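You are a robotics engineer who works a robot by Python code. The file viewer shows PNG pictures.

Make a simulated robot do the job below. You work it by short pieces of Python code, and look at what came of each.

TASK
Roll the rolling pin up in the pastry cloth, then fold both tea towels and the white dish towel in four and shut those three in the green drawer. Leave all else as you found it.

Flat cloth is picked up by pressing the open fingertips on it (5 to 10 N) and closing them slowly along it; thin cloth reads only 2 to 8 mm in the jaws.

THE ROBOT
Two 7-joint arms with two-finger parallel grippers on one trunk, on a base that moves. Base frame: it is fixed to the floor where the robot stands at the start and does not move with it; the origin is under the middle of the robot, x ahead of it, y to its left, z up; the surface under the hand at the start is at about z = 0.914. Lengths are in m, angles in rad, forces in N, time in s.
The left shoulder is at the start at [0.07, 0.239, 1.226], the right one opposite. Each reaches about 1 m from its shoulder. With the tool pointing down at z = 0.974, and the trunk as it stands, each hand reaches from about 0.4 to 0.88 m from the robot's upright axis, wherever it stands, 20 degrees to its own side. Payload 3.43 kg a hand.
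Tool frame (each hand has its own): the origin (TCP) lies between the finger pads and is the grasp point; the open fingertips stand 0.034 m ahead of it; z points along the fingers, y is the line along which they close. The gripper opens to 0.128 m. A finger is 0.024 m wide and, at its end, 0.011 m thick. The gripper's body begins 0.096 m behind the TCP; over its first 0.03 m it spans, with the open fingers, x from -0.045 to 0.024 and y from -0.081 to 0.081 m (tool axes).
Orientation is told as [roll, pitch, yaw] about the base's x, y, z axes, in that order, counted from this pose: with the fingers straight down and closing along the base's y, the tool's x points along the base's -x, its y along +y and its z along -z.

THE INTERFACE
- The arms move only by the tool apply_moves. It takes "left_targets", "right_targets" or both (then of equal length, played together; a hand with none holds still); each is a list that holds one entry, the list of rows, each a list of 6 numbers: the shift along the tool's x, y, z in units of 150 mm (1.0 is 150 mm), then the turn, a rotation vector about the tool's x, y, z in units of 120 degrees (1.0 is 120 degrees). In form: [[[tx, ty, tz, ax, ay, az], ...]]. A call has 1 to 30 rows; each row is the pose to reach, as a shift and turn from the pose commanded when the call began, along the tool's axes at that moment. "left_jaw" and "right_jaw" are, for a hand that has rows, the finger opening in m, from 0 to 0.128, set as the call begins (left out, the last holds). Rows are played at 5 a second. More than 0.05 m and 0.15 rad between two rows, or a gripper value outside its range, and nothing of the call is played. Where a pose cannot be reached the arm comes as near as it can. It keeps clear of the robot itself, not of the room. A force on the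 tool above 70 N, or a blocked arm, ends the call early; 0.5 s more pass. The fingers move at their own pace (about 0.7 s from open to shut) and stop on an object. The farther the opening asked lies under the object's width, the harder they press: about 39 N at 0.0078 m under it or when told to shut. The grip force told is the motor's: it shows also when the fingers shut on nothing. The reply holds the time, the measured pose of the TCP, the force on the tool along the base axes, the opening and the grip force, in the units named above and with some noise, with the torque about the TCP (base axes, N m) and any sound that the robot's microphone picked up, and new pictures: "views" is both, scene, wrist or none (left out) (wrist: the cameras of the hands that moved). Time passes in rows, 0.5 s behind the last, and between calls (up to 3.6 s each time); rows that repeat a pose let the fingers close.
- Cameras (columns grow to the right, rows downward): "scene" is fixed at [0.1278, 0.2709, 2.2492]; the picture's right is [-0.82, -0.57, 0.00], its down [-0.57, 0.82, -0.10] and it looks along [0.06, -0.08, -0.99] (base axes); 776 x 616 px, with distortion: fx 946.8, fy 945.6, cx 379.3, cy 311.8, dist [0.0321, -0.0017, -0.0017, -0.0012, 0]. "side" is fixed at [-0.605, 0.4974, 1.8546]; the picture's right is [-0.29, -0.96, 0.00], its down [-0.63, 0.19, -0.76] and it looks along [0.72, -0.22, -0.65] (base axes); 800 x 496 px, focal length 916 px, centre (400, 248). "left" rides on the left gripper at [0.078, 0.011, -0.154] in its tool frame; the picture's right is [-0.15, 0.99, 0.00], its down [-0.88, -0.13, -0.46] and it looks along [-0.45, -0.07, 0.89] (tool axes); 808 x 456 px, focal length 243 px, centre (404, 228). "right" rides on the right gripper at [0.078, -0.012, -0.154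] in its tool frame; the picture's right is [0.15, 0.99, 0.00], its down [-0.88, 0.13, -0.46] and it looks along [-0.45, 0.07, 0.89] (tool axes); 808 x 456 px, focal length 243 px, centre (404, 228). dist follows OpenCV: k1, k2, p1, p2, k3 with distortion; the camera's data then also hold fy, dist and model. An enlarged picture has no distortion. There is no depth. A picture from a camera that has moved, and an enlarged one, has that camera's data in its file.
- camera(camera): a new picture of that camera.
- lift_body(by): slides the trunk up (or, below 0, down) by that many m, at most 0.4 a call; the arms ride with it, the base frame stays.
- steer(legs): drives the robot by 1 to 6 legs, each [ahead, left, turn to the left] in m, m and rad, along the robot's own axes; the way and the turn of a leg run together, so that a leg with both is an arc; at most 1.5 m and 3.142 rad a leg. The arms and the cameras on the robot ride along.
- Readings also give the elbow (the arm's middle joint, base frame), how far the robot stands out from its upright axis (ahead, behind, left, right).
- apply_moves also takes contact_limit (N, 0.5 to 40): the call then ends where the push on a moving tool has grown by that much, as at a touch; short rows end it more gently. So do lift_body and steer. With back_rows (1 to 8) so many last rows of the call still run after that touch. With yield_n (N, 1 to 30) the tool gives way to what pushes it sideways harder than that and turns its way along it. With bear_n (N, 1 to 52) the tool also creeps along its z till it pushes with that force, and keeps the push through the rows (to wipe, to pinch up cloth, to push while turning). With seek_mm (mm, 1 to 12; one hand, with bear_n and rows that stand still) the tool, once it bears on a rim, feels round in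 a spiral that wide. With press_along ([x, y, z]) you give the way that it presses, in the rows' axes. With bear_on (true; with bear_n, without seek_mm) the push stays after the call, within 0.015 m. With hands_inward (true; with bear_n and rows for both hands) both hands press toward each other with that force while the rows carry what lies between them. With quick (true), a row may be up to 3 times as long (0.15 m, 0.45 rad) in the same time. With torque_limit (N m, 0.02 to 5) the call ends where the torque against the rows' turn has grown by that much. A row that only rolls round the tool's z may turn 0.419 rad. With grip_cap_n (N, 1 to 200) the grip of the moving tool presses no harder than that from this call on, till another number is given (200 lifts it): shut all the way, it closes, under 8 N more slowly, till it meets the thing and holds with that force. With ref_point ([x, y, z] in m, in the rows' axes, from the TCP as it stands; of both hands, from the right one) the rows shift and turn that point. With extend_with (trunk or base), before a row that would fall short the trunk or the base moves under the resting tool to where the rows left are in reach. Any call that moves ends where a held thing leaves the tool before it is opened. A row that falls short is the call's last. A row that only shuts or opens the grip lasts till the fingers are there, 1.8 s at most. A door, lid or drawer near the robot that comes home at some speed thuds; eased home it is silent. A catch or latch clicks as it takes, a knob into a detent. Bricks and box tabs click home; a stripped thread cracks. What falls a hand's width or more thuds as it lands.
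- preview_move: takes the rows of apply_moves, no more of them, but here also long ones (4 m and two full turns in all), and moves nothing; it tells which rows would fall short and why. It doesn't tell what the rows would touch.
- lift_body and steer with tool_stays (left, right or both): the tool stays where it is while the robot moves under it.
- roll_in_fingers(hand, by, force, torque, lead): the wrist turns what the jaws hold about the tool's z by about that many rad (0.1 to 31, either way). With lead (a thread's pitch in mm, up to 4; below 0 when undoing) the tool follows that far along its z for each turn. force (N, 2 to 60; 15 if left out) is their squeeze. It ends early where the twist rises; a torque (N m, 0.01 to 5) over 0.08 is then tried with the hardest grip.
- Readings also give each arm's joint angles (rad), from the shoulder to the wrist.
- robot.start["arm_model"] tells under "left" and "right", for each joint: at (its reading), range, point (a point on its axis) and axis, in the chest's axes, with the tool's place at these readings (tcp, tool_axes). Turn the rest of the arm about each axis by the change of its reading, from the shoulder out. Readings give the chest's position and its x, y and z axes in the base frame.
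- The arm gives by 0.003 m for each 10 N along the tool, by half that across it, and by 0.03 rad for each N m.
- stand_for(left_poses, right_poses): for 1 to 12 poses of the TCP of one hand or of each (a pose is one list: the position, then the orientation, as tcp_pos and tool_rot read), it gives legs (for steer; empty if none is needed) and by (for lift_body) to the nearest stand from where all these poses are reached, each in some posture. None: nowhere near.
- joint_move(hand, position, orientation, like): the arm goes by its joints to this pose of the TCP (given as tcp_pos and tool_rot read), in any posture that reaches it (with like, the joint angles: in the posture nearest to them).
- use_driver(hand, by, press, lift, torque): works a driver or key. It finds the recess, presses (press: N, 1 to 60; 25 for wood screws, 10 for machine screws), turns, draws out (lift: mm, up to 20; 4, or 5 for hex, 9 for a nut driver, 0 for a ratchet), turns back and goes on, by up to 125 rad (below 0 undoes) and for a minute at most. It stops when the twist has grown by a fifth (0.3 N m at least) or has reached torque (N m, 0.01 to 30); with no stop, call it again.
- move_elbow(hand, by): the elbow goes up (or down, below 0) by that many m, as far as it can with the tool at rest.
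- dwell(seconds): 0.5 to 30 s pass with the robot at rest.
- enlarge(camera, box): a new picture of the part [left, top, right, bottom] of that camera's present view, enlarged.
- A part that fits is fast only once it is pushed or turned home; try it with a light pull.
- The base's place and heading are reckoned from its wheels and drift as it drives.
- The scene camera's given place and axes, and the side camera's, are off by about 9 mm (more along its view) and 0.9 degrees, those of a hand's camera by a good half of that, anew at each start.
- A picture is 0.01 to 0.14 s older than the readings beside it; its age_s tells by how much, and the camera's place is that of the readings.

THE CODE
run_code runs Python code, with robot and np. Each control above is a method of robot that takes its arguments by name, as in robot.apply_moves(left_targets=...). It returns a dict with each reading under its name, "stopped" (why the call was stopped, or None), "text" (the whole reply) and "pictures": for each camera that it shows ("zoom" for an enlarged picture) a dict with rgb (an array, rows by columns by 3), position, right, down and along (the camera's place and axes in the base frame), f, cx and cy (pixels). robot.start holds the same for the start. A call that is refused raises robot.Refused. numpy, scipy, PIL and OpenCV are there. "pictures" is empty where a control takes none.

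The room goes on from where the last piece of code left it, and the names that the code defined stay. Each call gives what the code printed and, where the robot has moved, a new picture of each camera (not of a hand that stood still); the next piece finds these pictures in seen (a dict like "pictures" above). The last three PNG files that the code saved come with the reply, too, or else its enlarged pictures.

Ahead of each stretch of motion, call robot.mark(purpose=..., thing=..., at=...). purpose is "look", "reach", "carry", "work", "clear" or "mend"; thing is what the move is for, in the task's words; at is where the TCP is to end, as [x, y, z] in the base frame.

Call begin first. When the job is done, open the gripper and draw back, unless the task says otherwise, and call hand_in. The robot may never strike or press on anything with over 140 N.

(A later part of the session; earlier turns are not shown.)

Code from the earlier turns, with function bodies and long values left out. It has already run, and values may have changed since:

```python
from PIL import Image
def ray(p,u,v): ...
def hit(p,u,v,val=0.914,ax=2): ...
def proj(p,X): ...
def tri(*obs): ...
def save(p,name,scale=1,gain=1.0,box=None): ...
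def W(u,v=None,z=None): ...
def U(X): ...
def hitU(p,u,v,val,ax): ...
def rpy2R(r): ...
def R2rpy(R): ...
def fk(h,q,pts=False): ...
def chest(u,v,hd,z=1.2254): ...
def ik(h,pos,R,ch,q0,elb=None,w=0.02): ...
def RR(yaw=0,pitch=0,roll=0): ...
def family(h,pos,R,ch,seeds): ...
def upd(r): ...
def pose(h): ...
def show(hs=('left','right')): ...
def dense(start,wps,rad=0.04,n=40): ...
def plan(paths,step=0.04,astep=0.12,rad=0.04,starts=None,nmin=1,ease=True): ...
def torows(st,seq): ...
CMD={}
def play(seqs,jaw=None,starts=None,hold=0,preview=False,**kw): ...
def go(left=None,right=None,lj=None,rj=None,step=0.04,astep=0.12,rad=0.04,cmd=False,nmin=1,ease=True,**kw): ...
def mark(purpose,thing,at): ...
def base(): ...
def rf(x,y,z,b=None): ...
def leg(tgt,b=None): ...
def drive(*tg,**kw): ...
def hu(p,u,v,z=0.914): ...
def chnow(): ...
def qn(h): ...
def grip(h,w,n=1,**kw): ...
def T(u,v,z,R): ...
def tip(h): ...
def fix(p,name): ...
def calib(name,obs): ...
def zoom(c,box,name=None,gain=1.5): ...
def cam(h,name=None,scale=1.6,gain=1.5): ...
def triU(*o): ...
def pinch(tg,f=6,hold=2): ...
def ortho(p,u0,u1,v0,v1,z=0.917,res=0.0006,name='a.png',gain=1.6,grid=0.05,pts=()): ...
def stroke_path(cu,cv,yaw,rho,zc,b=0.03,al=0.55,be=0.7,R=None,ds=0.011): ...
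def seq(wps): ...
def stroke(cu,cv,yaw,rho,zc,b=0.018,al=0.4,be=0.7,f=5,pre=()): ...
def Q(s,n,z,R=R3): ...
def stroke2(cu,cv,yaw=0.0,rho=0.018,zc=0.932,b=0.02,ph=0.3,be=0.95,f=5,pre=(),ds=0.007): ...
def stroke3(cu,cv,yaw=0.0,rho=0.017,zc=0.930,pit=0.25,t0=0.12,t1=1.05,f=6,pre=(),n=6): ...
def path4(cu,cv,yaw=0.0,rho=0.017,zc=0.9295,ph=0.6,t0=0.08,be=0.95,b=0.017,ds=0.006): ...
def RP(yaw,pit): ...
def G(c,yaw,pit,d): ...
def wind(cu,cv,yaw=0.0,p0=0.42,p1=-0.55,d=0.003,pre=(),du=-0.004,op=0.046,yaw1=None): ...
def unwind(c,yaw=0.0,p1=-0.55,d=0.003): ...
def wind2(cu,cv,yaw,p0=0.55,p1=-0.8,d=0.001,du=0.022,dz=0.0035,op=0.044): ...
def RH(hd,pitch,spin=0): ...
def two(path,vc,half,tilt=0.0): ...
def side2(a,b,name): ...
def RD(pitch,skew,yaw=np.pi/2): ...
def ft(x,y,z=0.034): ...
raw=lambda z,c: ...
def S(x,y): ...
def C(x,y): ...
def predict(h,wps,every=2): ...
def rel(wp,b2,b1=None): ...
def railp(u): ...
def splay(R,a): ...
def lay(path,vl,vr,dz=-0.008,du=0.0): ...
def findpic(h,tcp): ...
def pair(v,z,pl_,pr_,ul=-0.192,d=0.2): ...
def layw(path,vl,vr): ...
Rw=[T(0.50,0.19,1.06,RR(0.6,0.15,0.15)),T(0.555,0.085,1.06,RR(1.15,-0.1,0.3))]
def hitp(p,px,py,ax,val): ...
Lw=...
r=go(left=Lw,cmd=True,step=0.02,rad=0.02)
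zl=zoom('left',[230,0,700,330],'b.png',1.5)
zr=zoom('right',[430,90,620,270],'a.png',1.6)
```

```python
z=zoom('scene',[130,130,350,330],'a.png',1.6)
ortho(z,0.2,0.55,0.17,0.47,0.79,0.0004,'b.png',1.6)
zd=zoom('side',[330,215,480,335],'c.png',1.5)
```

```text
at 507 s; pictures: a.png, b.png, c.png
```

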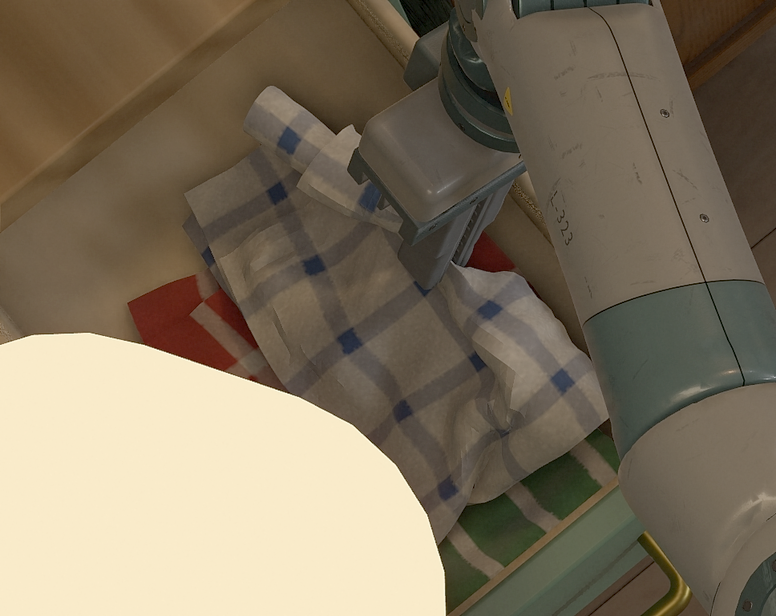

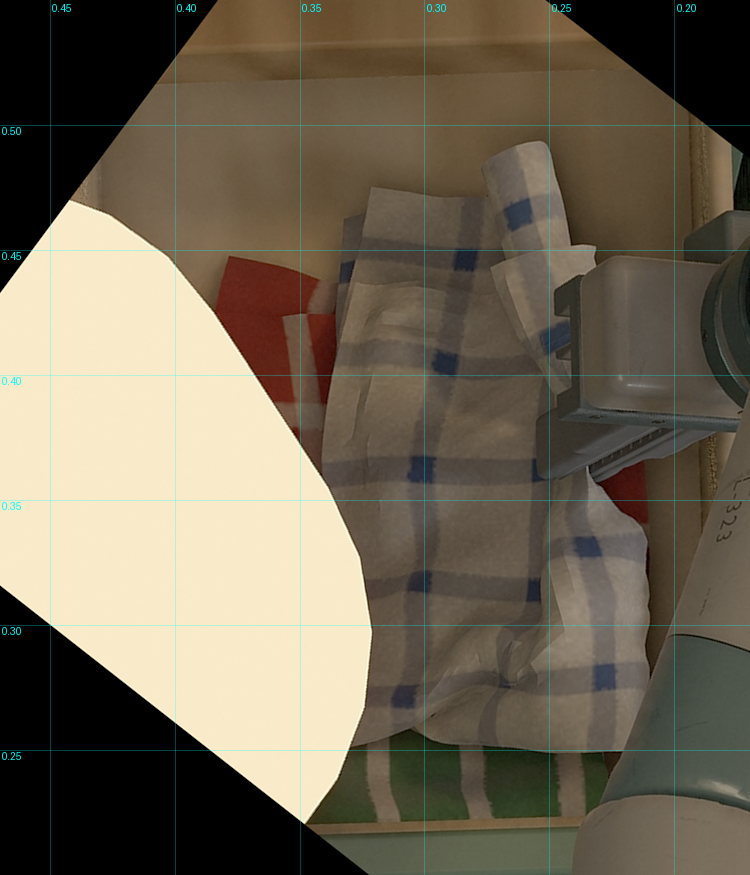

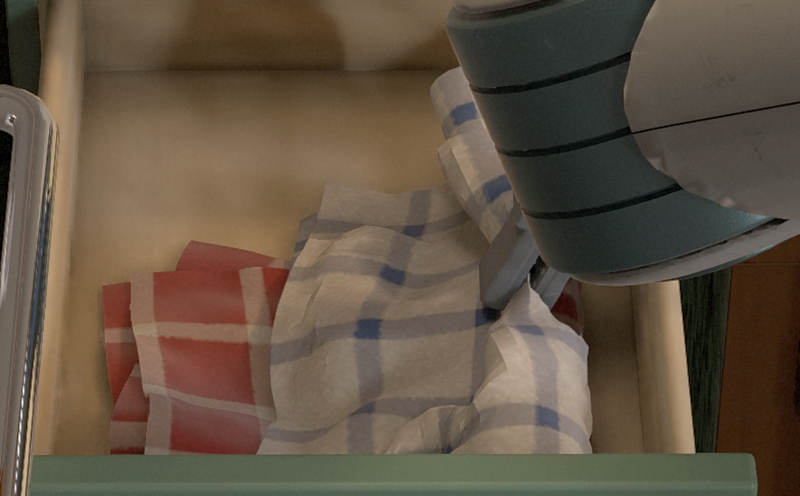

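```python
mark('clear','white dish towel',(0.33,0.2,1.0))
r=grip('left',0.02,2,grip_cap_n=200)
show(['left'])
r=go(left=[T(0.368,0.236,0.84,RR(0.03,0,0.4)),T(0.366,0.218,0.88,RR(0.03,0,0.4)),T(0.35,0.215,0.96,RR(0.1,0.05,0.35))],cmd=True,step=0.025)
print(r['stopped'],tip('left'));show(['left'])
zl=zoom('left',[280,20,640,300],'b.png',1.5)
z=zoom('scene',[130,130,350,330],'a.png',1.6)
zd=zoom('side',[320,215,480,335],'c.png',1.5)
```

```text
left tcp [0.3698 0.2392 0.8344] z-ax [-0.005  0.389 -0.921] y-ax [-0.03   0.921  0.389] F [ 0.2 -2.  -0.3] w 0.02 grip 0.0 elb [0.062 0.217 1.179] q [0.979, -0.059, -1.817, 1.278, 0.648, -1.391, 0.452]
base [ 0.0721 -0.2411] 1.183 chest z 1.423 t 508.2
  > left joints allow a turn about the tool's z of: [3.84, -3.142]
None [0.3514 0.2145 0.9602]
left tcp [0.3497 0.2028 0.9921] z-ax [ 0.05   0.345 -0.937] y-ax [-0.102  0.935  0.339] F [ 0.1 -1.9 -0.8] w 0.02 grip 0.1 elb [0.034 0.271 1.239] q [1.134, 0.052, -1.669, 1.763, 0.789, -1.684, 0.635]
base [ 0.0721 -0.2411] 1.183 chest z 1.4231 t 510.6
  > left joints allow a turn about the tool's z of: [4.014, -3.142]
at 511 s; pictures: scene, left, side, b.png, a.png, c.png
```

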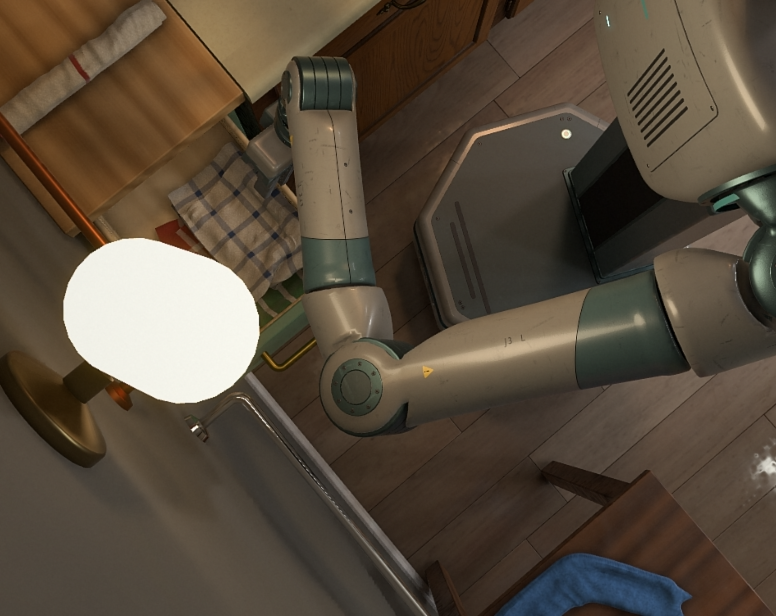

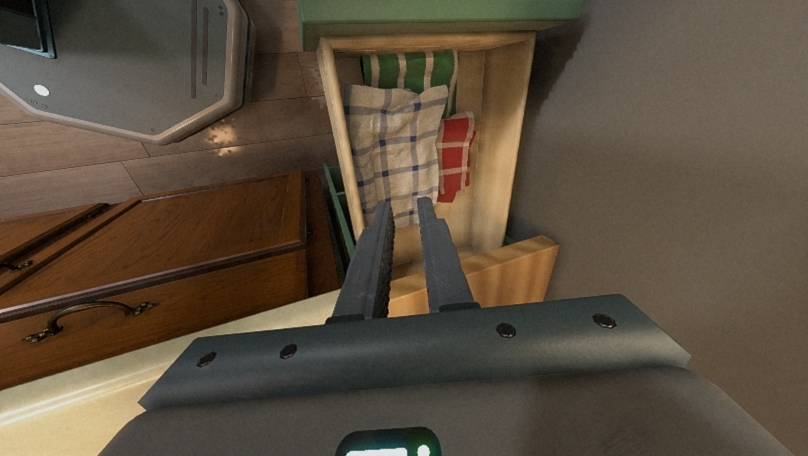

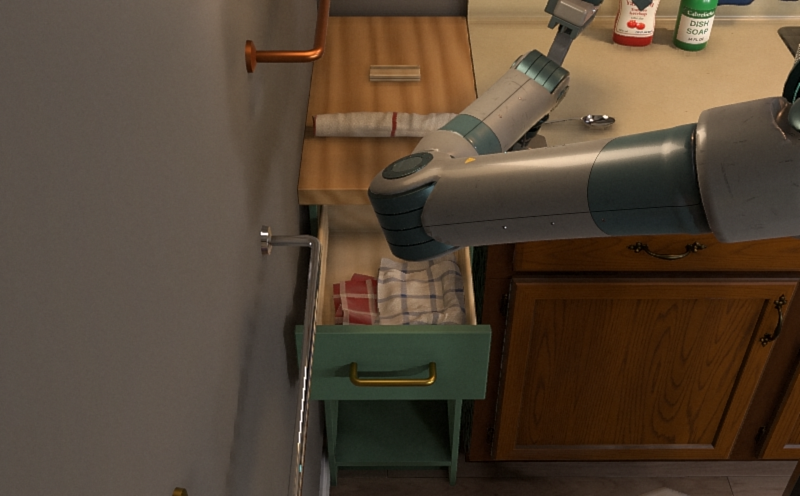

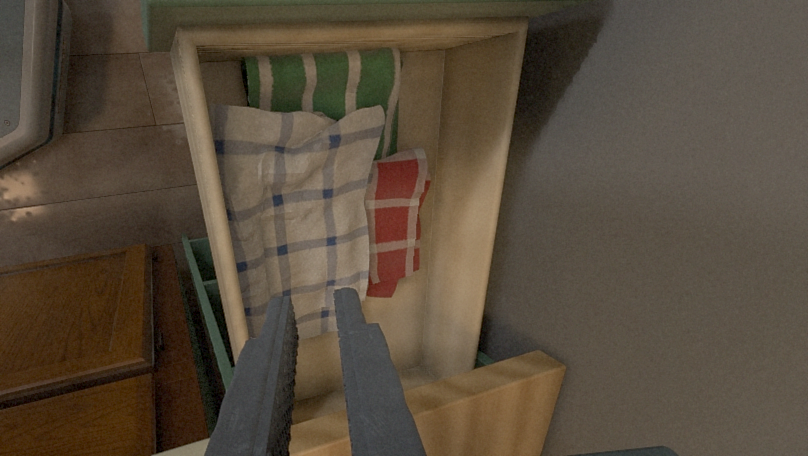

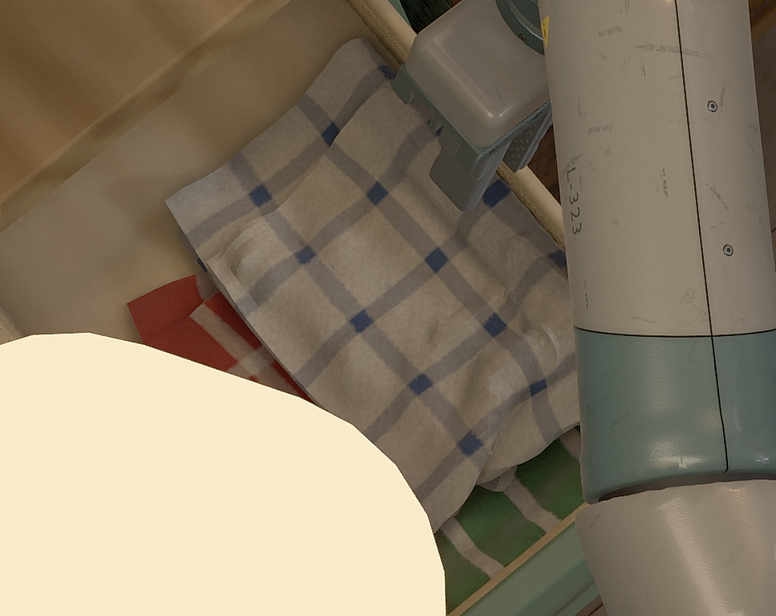

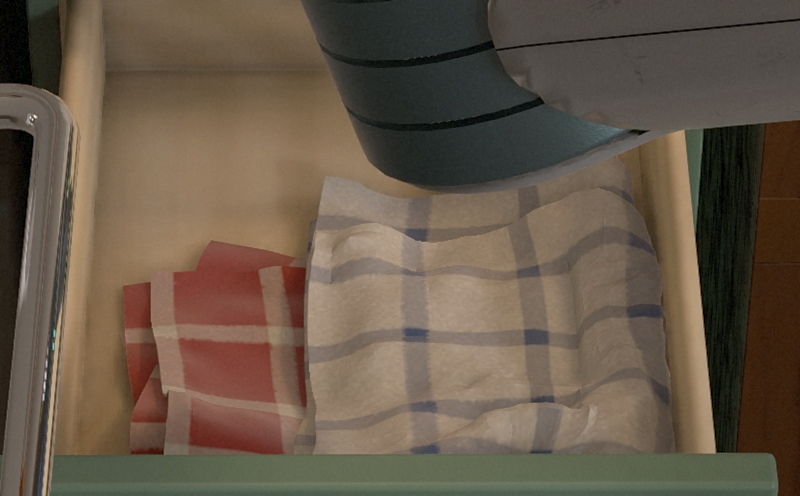

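```python
for nm,a,b in [('sq',(329,242),(413,335)),('sq',(281,247),(536,337)),('sq',(327,194),(423,406)),('sq',(278,200),(543,407)),('spine',(241,266),(650,311))]:
    print(nm,triU((zl,)+a,(zd,)+b))
print(hitp(zd,655,310,1,0.195),hitp(zd,640,215,1,0.195))
zr=zoom('right',[430,120,590,250],'a.png',1.7)
zl2=zoom('left',[330,40,490,240],'b.png',1.7)
zd2=zoom('side',[365,250,425,310],'c.png',1.6)
```

```text
sq (array([0.3761, 0.2972, 0.7757]), [0.0029, 0.0029])
sq (array([0.3733, 0.2471, 0.7783]), [0.003, 0.003])
sq (array([0.3296, 0.2933, 0.7816]), [0.0036, 0.0036])
sq (array([0.3298, 0.246 , 0.7819]), [0.0042, 0.0042])
spine (array([0.3813, 0.2032, 0.7876]), [0.0057, 0.0057])
[0.39  0.195 0.776] [0.501 0.195 0.729]
at 511 s; pictures: a.png, b.png, c.png
```

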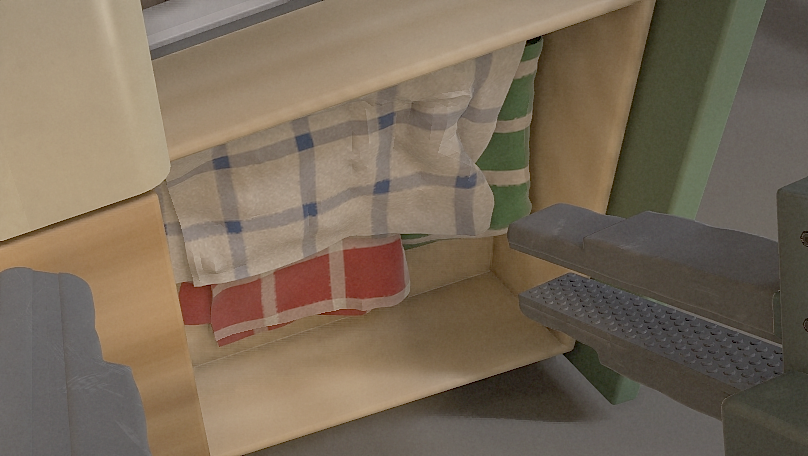

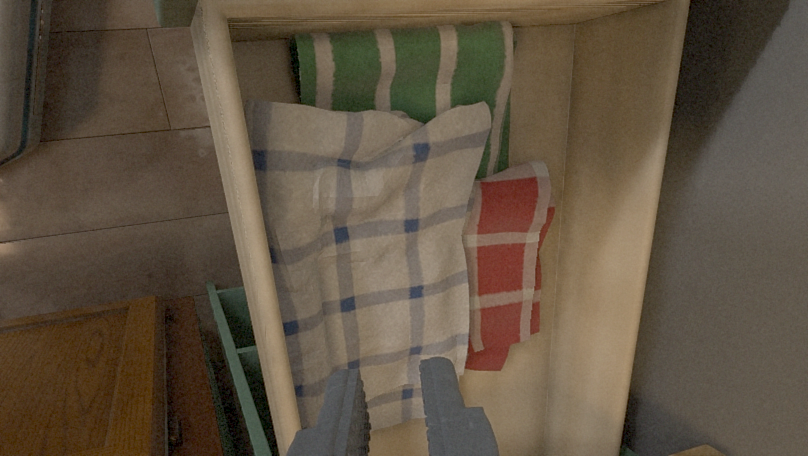

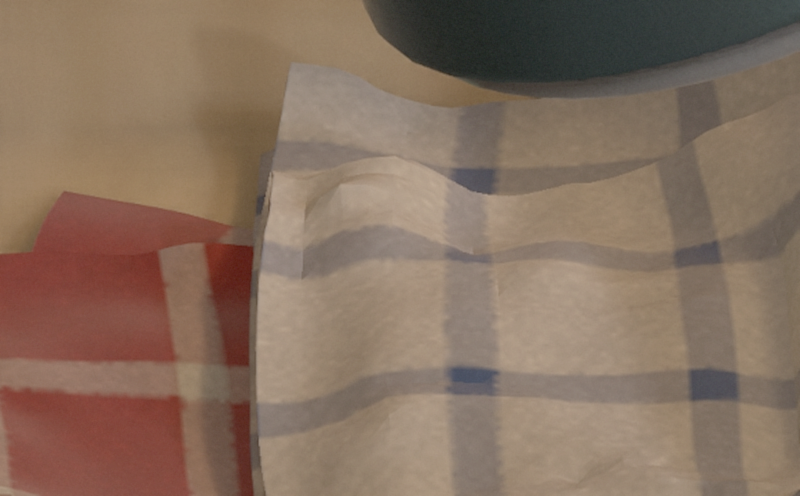

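```python
Rd=RH(0.3,0.95)
Lw=[T(0.24,0.25,0.965,RH(0.2,0.4)),T(0.145,0.285,0.915,RH(0.3,0.8)),T(0.15,0.298,0.86,Rd),T(0.168,0.30,0.84,Rd)]
Pu=[T(0.33,0.305,0.838,Rd),T(0.50,0.31,0.838,Rd)]
pv=go(left=Lw+Pu,cmd=True,preview=True);print(pv)
predict('left',Lw+Pu,3)
```

```text
every row is in reach
0 tip [0.34 0.22 0.96] elb [0.01 0.28 1.24] wr [0.32 0.13 1.22] [ 1.13  0.11 -1.65  1.81  0.79 -1.64  0.63] 0.0 0.0
3 tip [0.27 0.24 0.96] elb [-0.14  0.3   1.23] wr [0.18 0.21 1.22] [ 1.05  0.47 -1.54  2.02  0.82 -1.34  0.56] 0.0 0.0
6 tip [0.2  0.27 0.94] elb [-0.28  0.25  1.22] wr [0.05 0.23 1.17] [ 0.87  0.78 -1.48  2.11  0.66 -0.94  0.5 ] 0.0 0.0
9 tip [0.15 0.29 0.89] elb [-0.36  0.18  1.19] wr [-0.05  0.23  1.07] [ 0.57  0.93 -1.37  1.97  0.36 -0.44  0.53] 0.0 0.0
12 tip [0.2  0.3  0.84] elb [-0.31  0.17  1.14] wr [-0.01  0.24  1.  ] [ 0.49  0.77 -1.31  1.75  0.27 -0.29  0.52] 0.0 0.0
15 tip [0.28 0.3  0.84] elb [-0.24  0.18  1.11] wr [0.07 0.24 1.  ] [ 0.56  0.59 -1.32  1.65  0.28 -0.38  0.52] 0.0 0.0
18 tip [0.37 0.31 0.84] elb [-0.16  0.19  1.1 ] wr [0.16 0.24 1.  ] [ 0.62  0.4  -1.34  1.5   0.29 -0.43  0.51] 0.0 0.0
21 tip [0.46 0.31 0.84] elb [-0.07  0.19  1.1 ] wr [0.25 0.24 1.  ] [ 0.69  0.21 -1.36  1.29  0.32 -0.42  0.5 ] 0.0 0.0
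23 tip [0.5  0.31 0.84] elb [-0.02  0.19  1.11] wr [0.29 0.25 1.  ] [ 0.72  0.11 -1.38  1.15  0.35 -0.39  0.49] 0.0 0.0
at 511 s; pictures: scene, side
```

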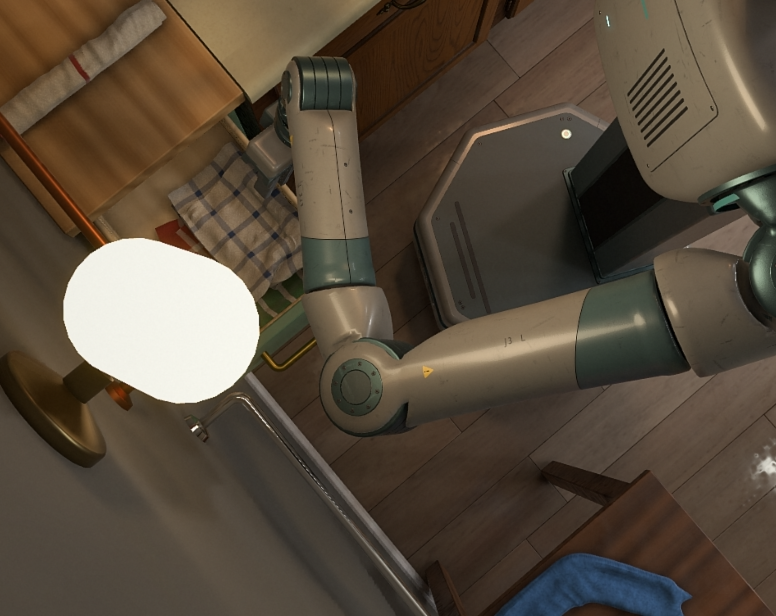

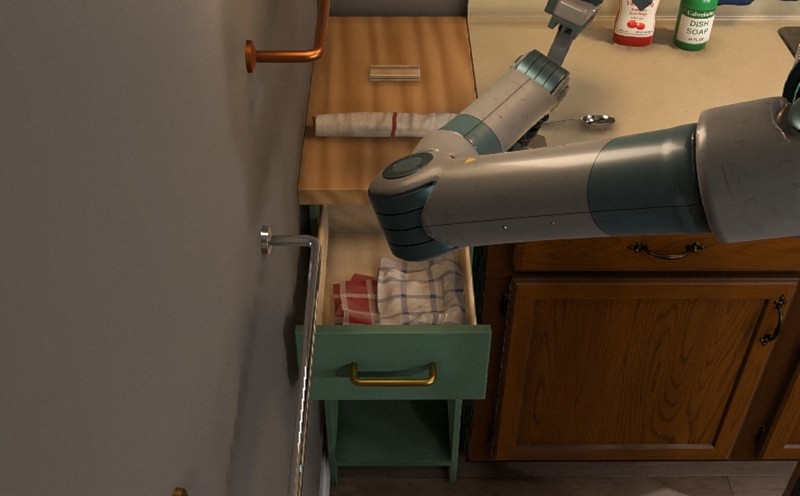

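```python
mark('reach','green drawer',(0.142,0.292,0.86))
r=go(left=Lw,cmd=True,lj=0.0,step=0.035,rad=0.03)
print(r['stopped'],tip('left'));show(['left'])
zl=zoom('left',[250,90,570,310],'b.png',1.5)
z=zoom('scene',[130,130,400,400],'a.png',1.6)
zr=zoom('right',[430,60,700,260],'c.png',1.7)
```

```text
None [0.1686 0.2997 0.8403]
left tcp [0.1422 0.2916 0.8601] z-ax [ 0.777  0.237 -0.583] y-ax [-0.293  0.956 -0.002] F [ 1.2 -2.3  0.9] w 0.0 grip 29.7 elb [-0.338  0.167  1.149] q [0.476, 0.829, -1.312, 1.785, 0.255, -0.267, 0.538]
base [ 0.0721 -0.2411] 1.183 chest z 1.4222 t 513.4
  > left joints allow a turn about the tool's z of: [5.236, -4.189]
at 513 s; pictures: scene, left, side, b.png, a.png, c.png
```

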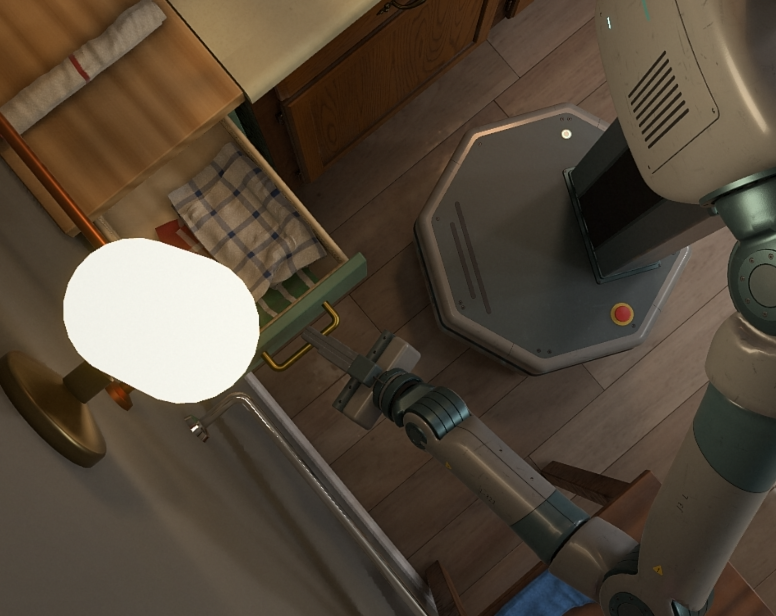

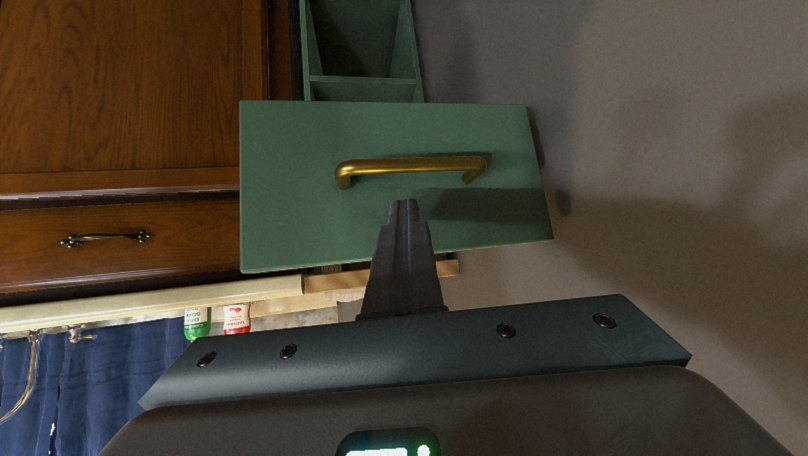

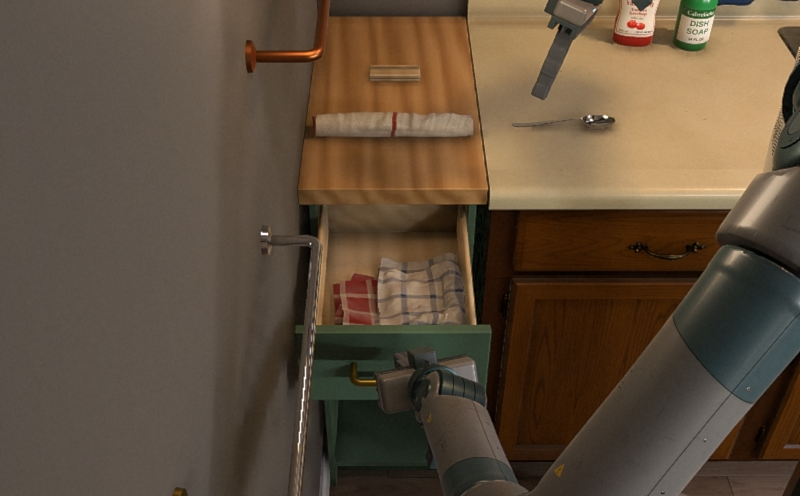

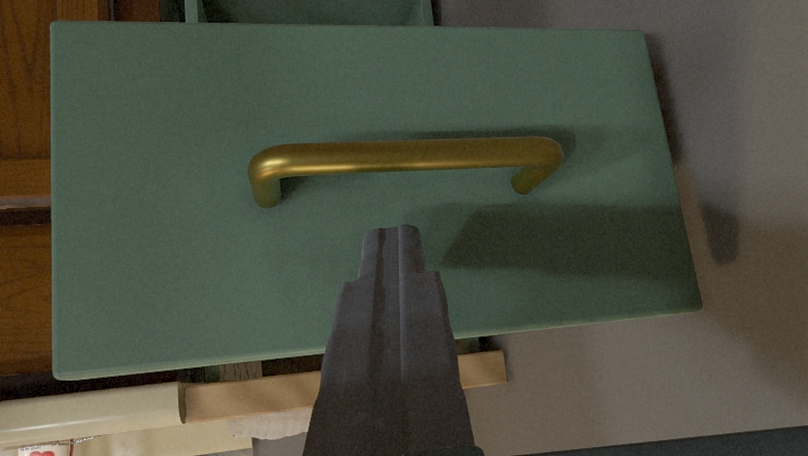

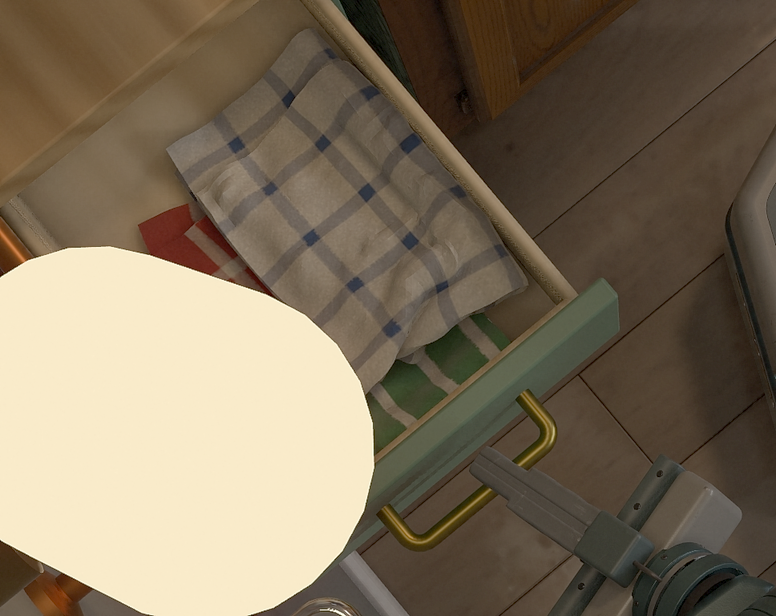

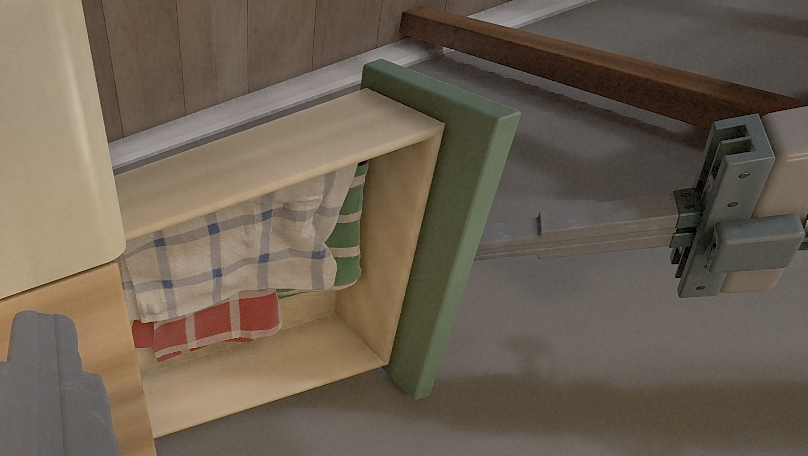

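```python
mark('work','green drawer',(0.47,0.302,0.858))
d=[0.006,0.007,0.007,0.009,0.012,0.016]+[0.02]*10+[0.016,0.012,0.008,0.005]
us=0.168+np.cumsum(d);print(us[-1])
s=seq([T(u,0.30+0.03*(u-0.168),0.839,Rd) for u in us])
r=play({'left':s},None,{'left':CMD['left']})
print(r['stopped'],tip('left'));show(['left']);print([l for l in r['text'].split('\n') if 'sound' in l.lower() or 'heard' in l.lower()])
```

```text
0.46599999999999997
None [0.4665 0.3086 0.8391]
left tcp [0.4402 0.3005 0.859 ] z-ax [ 0.775  0.238 -0.585] y-ax [-0.294  0.956 -0.001] F [-1.9 -1.7  1.8] w 0.0 grip 30.5 elb [-0.064  0.195  1.102] q [0.705, 0.195, -1.382, 1.283, 0.311, -0.435, 0.536]
base [ 0.0721 -0.2411] 1.183 chest z 1.4221 t 517.9
  > left joints allow a turn about the tool's z of: [5.411, -2.269]
[]
at 518 s; pictures: scene, left, side
```

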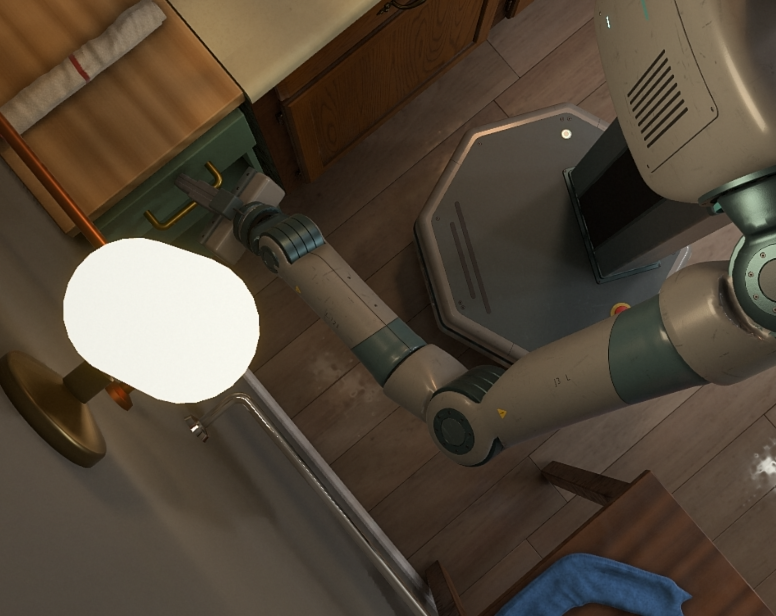

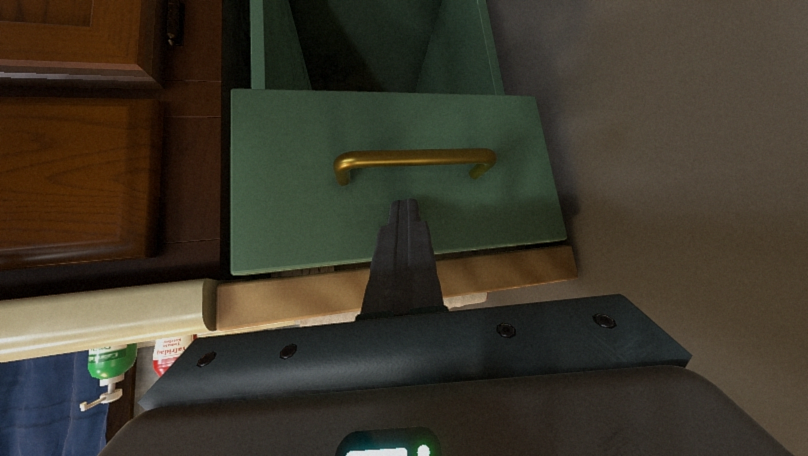

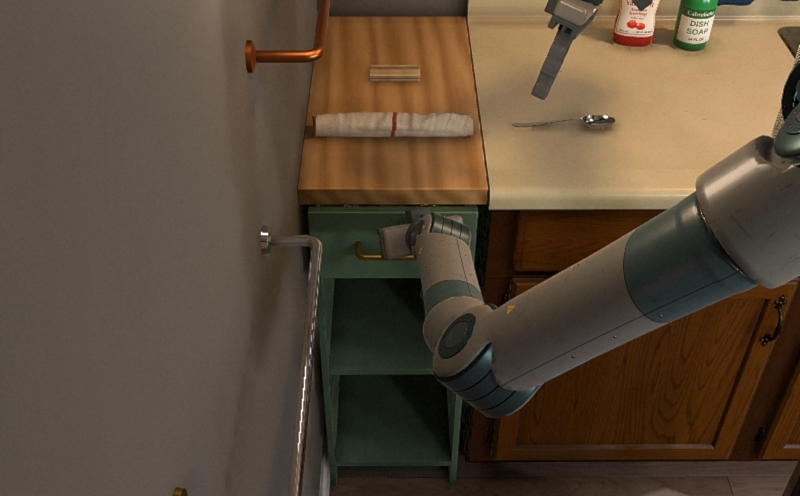

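```python
r=go(left=[T(0.512,0.31,0.839,Rd)],cmd=True,step=0.003,ease=False,contact_limit=10)
print(r['stopped'],tip('left'));show(['left']);print(r['text'][:900])
```

```text
stopped in row 13 (left hand): the force on the tool changed by as much as was asked; the commanded pose now lies on the row's line, as far along as the tool got [0.4941 0.309  0.8388]
STOPPED stopped in row 13 (left hand): the force on the tool changed by as much as was asked; the commanded pose now lies on the row's line, as far along as the tool got
left tcp [0.4678 0.301  0.8587] z-ax [ 0.775  0.237 -0.587] y-ax [-0.294  0.956 -0.002] F [-1.9 -2.2  1.3] w 0.0 grip 30.3 elb [-0.035  0.192  1.106] q [0.726, 0.129, -1.391, 1.196, 0.332, -0.415, 0.524]
base [ 0.0723 -0.241 ] 1.183 chest z 1.422 t 521.1
  > left joints allow a turn about the tool's z of: [5.411, -1.92]
  > heard: thud
  > stopped in row 13 (left hand): the force on the tool changed by as much as was asked; the commanded pose now lies on the row's line, as far along as the tool got
time_s: 521.1
left_tcp_pos: [0.5356, 0.1501, 0.8587]
left_tool_rot: [-0.003, -0.944, 0.002]
left_ft_force: [-2.5, -1.5, 1.3]
left_moment: [0.22, 0.09, 0.36]
left_width: 0.0
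left_finger_force: 30.3
left_joint angles: [0.726, 0.129, -1.391, 1.196, 0.332, -0.415, 0.524]
left_elbow: [0.023, 0.194, 1.106]
right_tcp_pos: [0.5553, -0.0934, 1.0919]
right_tool_rot: [0.215, -0.234, 0.836]
right_ft_force: [1.0, -0.5, 0.7]
right_moment: [0.05, 0.17, 0.07]
right_width: 0.0
right_finger_force: 29.0
right_joint angles: [1.356, 1.288, -1.663, 2.288, -1.929, 1.087, -2.058]
right_elbow: [0.632, -0.49, 1.387]
left joints allow a turn about the tool's z of: [5.411, -1.92]
trunk travel left (down, up): [-0.903, 0.037]
robot x, y, heading: [-0.0018, -0.2516, 0.885]
stands out: [0.68, 0.3, 0.34, 0.72]
chest position: [0.003, -0.2485, 1.422]
chest axes: [[0.6348, 0.7726, -0.0031], [-0.7726, 0.6348, 0.0015], [0.
at 521 s; pictures: scene, left, side
```

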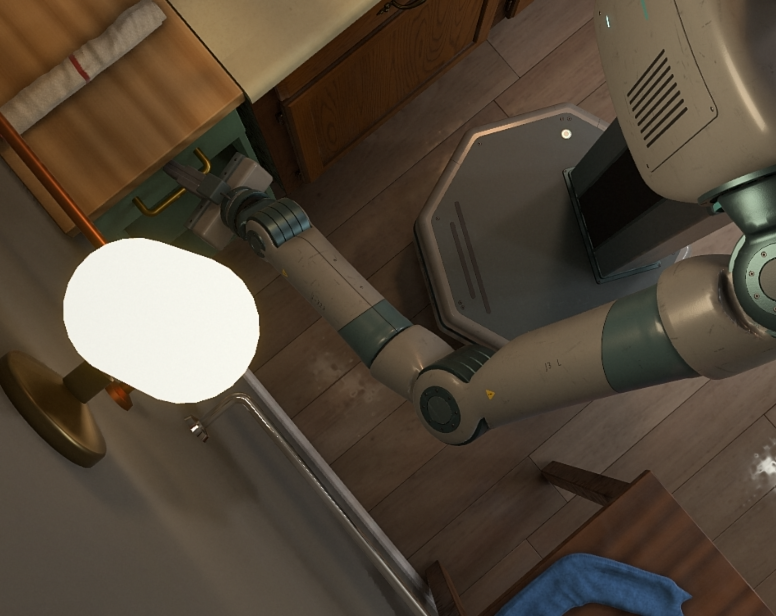

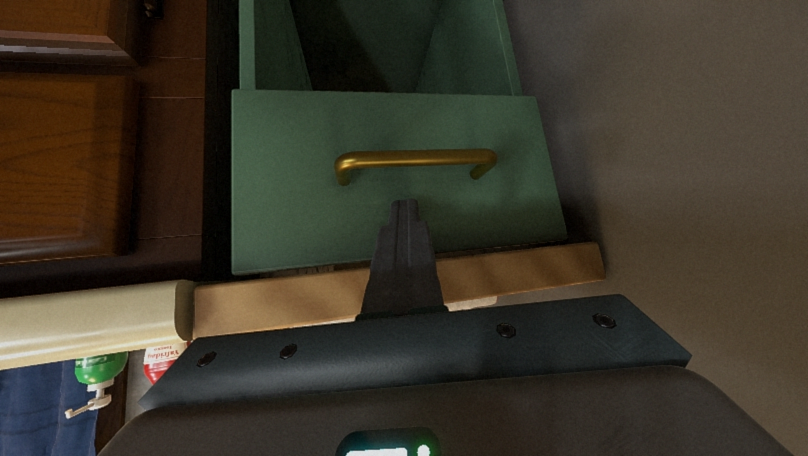

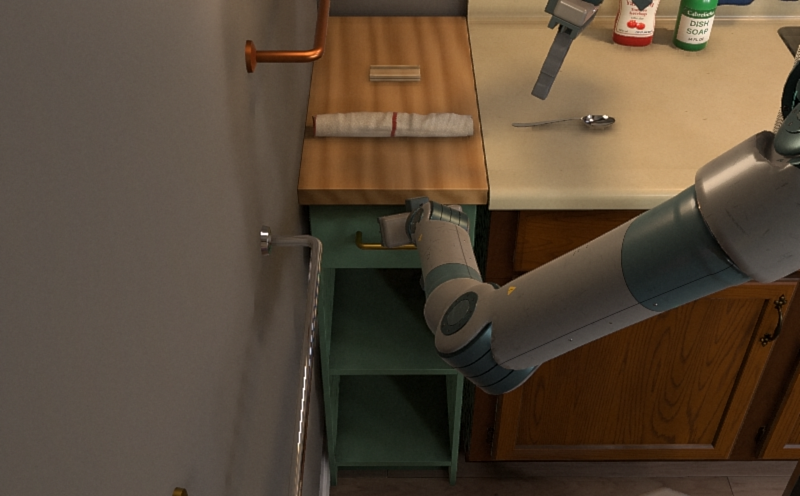

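```python
mark('clear','green drawer',(0.30,0.24,0.98))
pR=pose('right')
Lw=[T(0.43,0.295,0.865,Rd),T(0.33,0.25,0.955,RH(0.35,0.7))]
Rw=[T(0.553,0.085,1.075,RR(1.15,-0.08,0.25)),T(0.55,0.085,1.10,RR(1.15,-0.03,0.15))]
print(go(left=Lw,right=Rw,preview=True))
r=go(left=Lw,right=Rw,lj=0.06,rj=0.06,step=0.035)
print(r['stopped']);show()
ps=cam('scene');pd=cam('side')
s0=robot.start['pictures']
def sbs(a,b,name,box=None,k=1.0):
    A=Image.fromarray(np.asarray(a['rgb']).astype(np.uint8));B=Image.fromarray(np.asarray(b['rgb']).astype(np.uint8))
    if box:A=A.crop(box);B=B.crop(box)
    im=Image.new('RGB',(A.width*2+6,A.height));im.paste(A,(0,0));im.paste(B,(A.width+6,0))
    im=im.resize((int(im.width*k),int(im.height*k)),Image.LANCZOS);im.save(name)
sbs(s0['scene'],ps,'a.png',(0,0,400,320),2)
sbs(s0['side'],pd,'b.png',(230,0,800,400),1.4)
```

```text
every row is in reach
None
left tcp [0.3097 0.2417 0.98  ] z-ax [ 0.61   0.226 -0.759] y-ax [-0.345  0.939  0.002] F [ 0.9 -1.7  0.3] w 0.0596 grip 0.1 elb [-0.17   0.236  1.141] q [0.763, 0.469, -1.347, 2.009, 0.438, -1.108, 0.653]
right tcp [0.5493 0.0805 1.1345] z-ax [-0.028  0.15  -0.988] y-ax [-0.914  0.397  0.086] F [ 0.2 -0.6 -0.6] w 0.0596 grip 0.0 elb [ 0.748 -0.233  1.402] q [1.473, 1.178, -1.621, 2.276, -1.773, 1.356, -2.0]
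base [ 0.0721 -0.2411] 1.183 chest z 1.4217 t 523.9
  > left joints allow a turn about the tool's z of: [5.061, -2.967]
  > right joints allow a turn about the tool's z of: [5.061, -0.873]
at 524 s; pictures: scene, right, left, side, a.png, b.png
```

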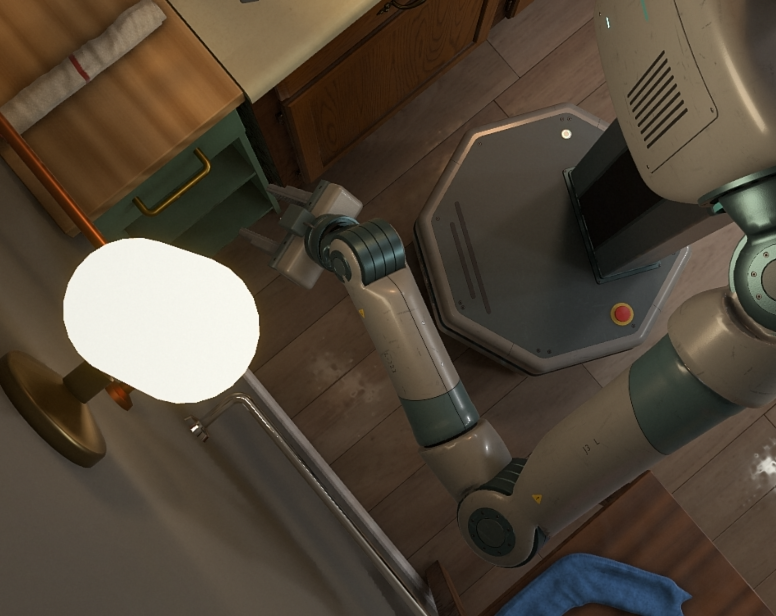

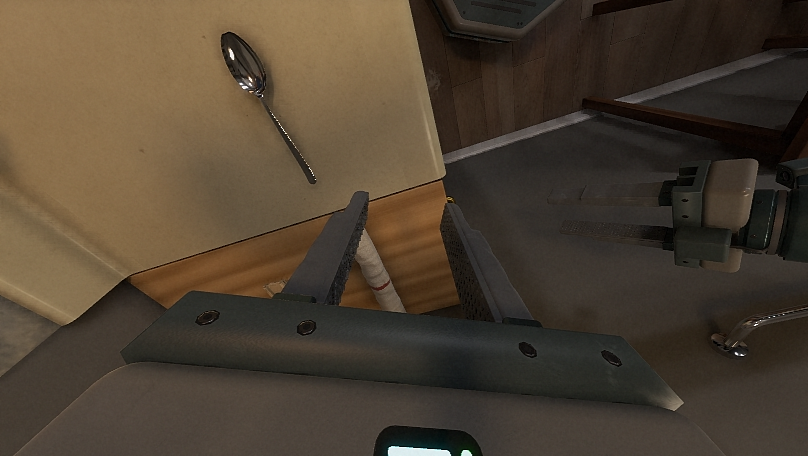

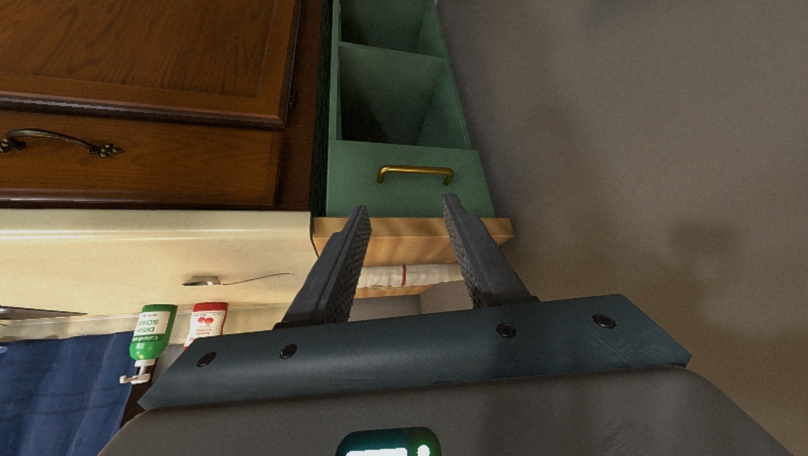

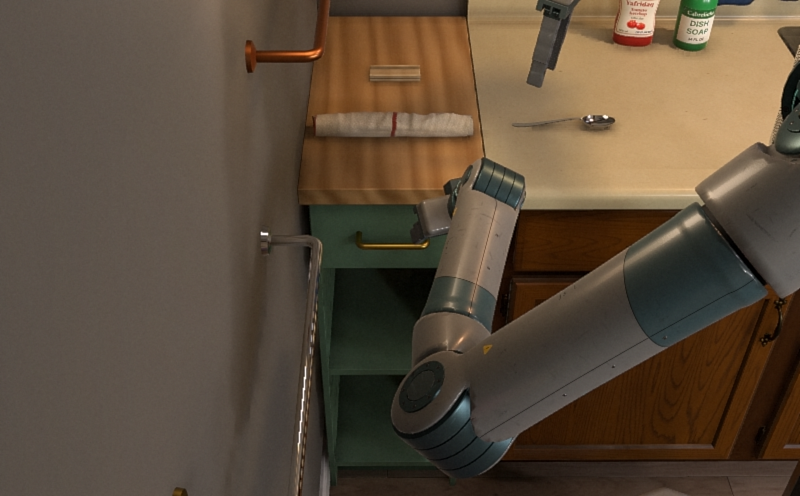

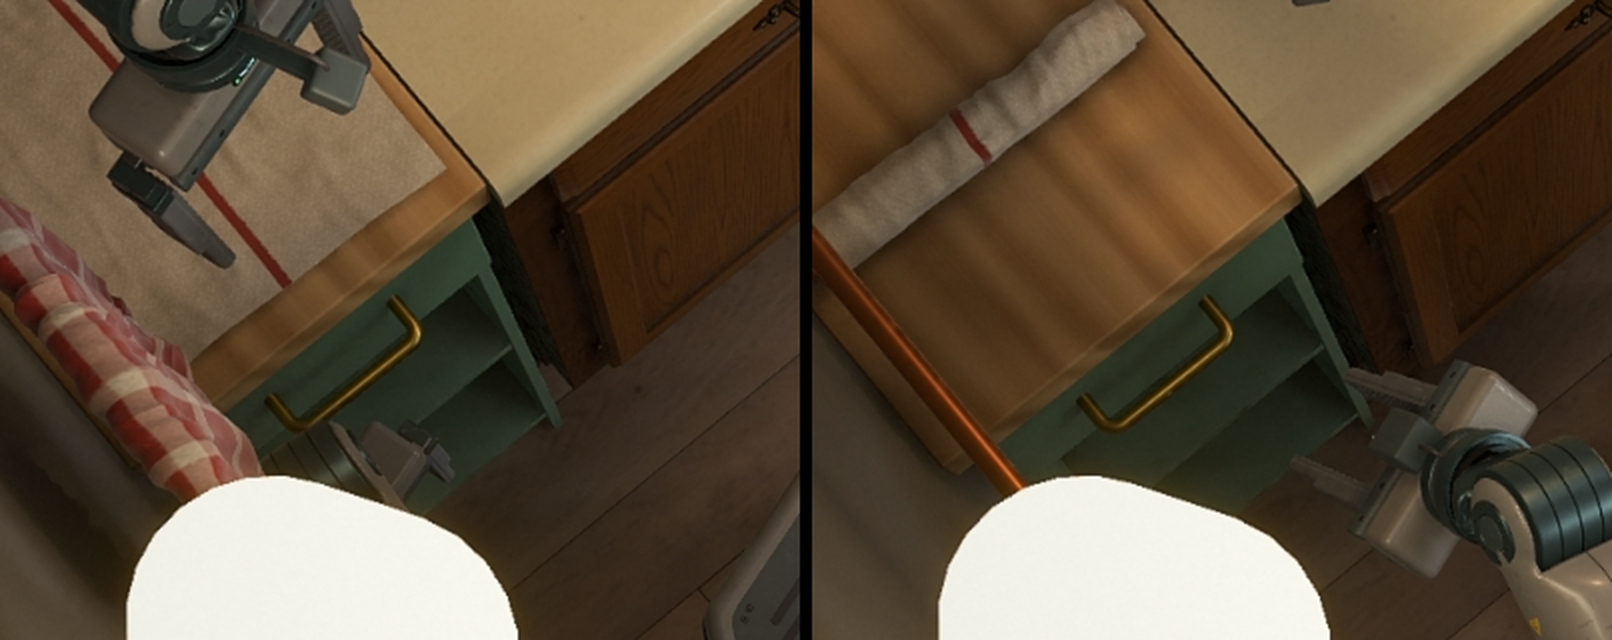

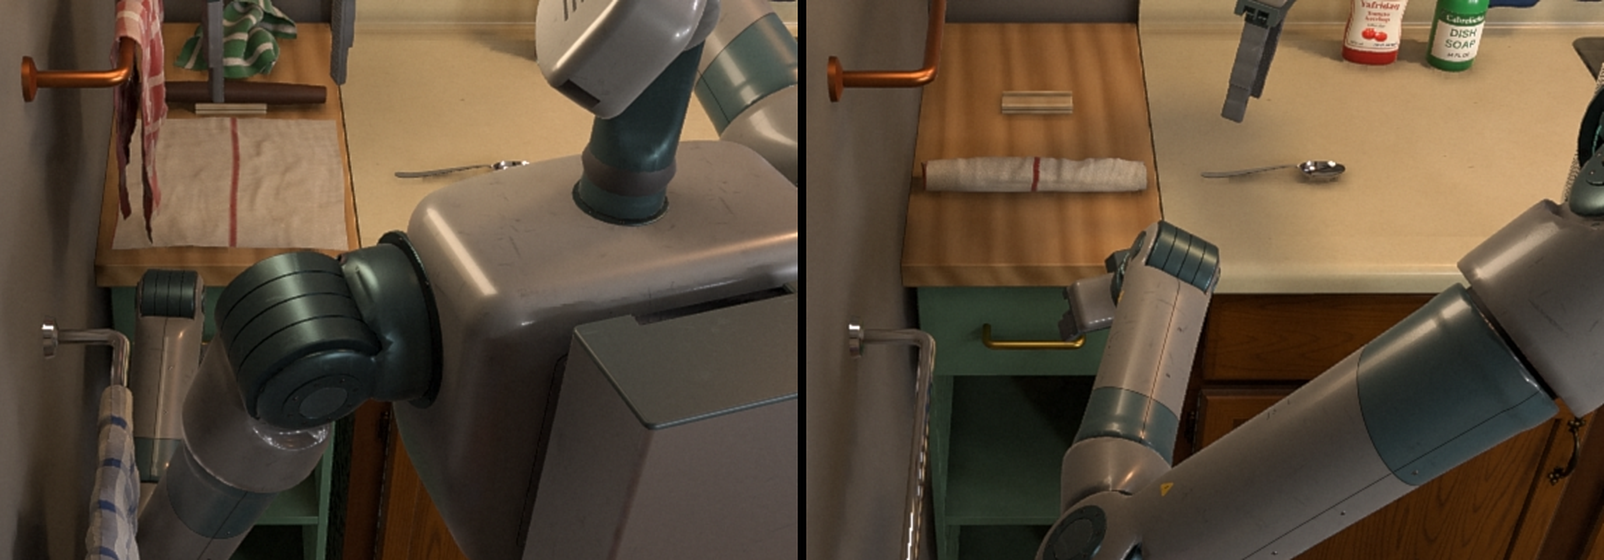

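```python
zoom('side',[295,90,495,160],'a.png',1.3)
zoom('scene',[0,0,200,160],'b.png',1.4)
```

```text
at 524 s; pictures: a.png, b.png
```

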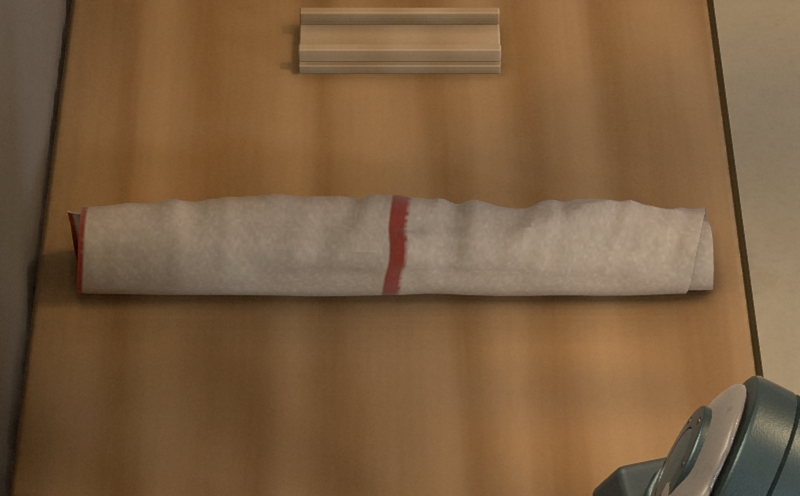

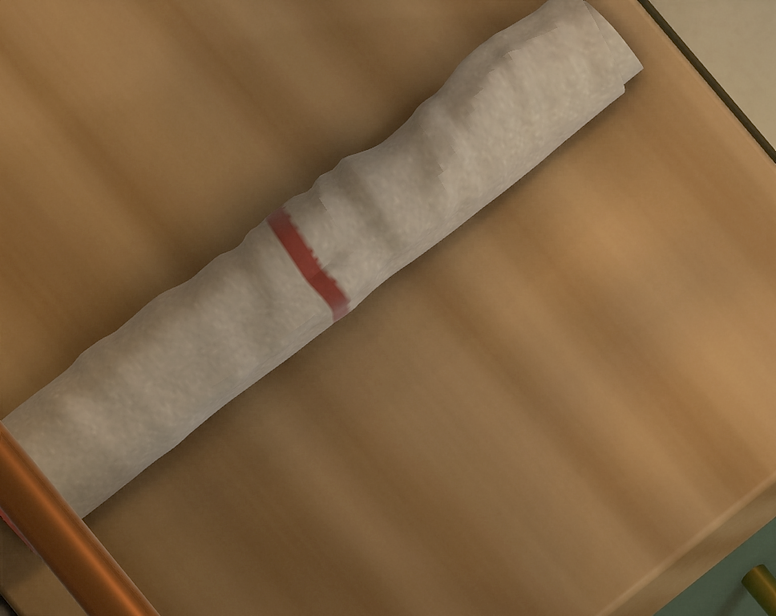

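Request:
hand_in()

```text
Handed in.
```

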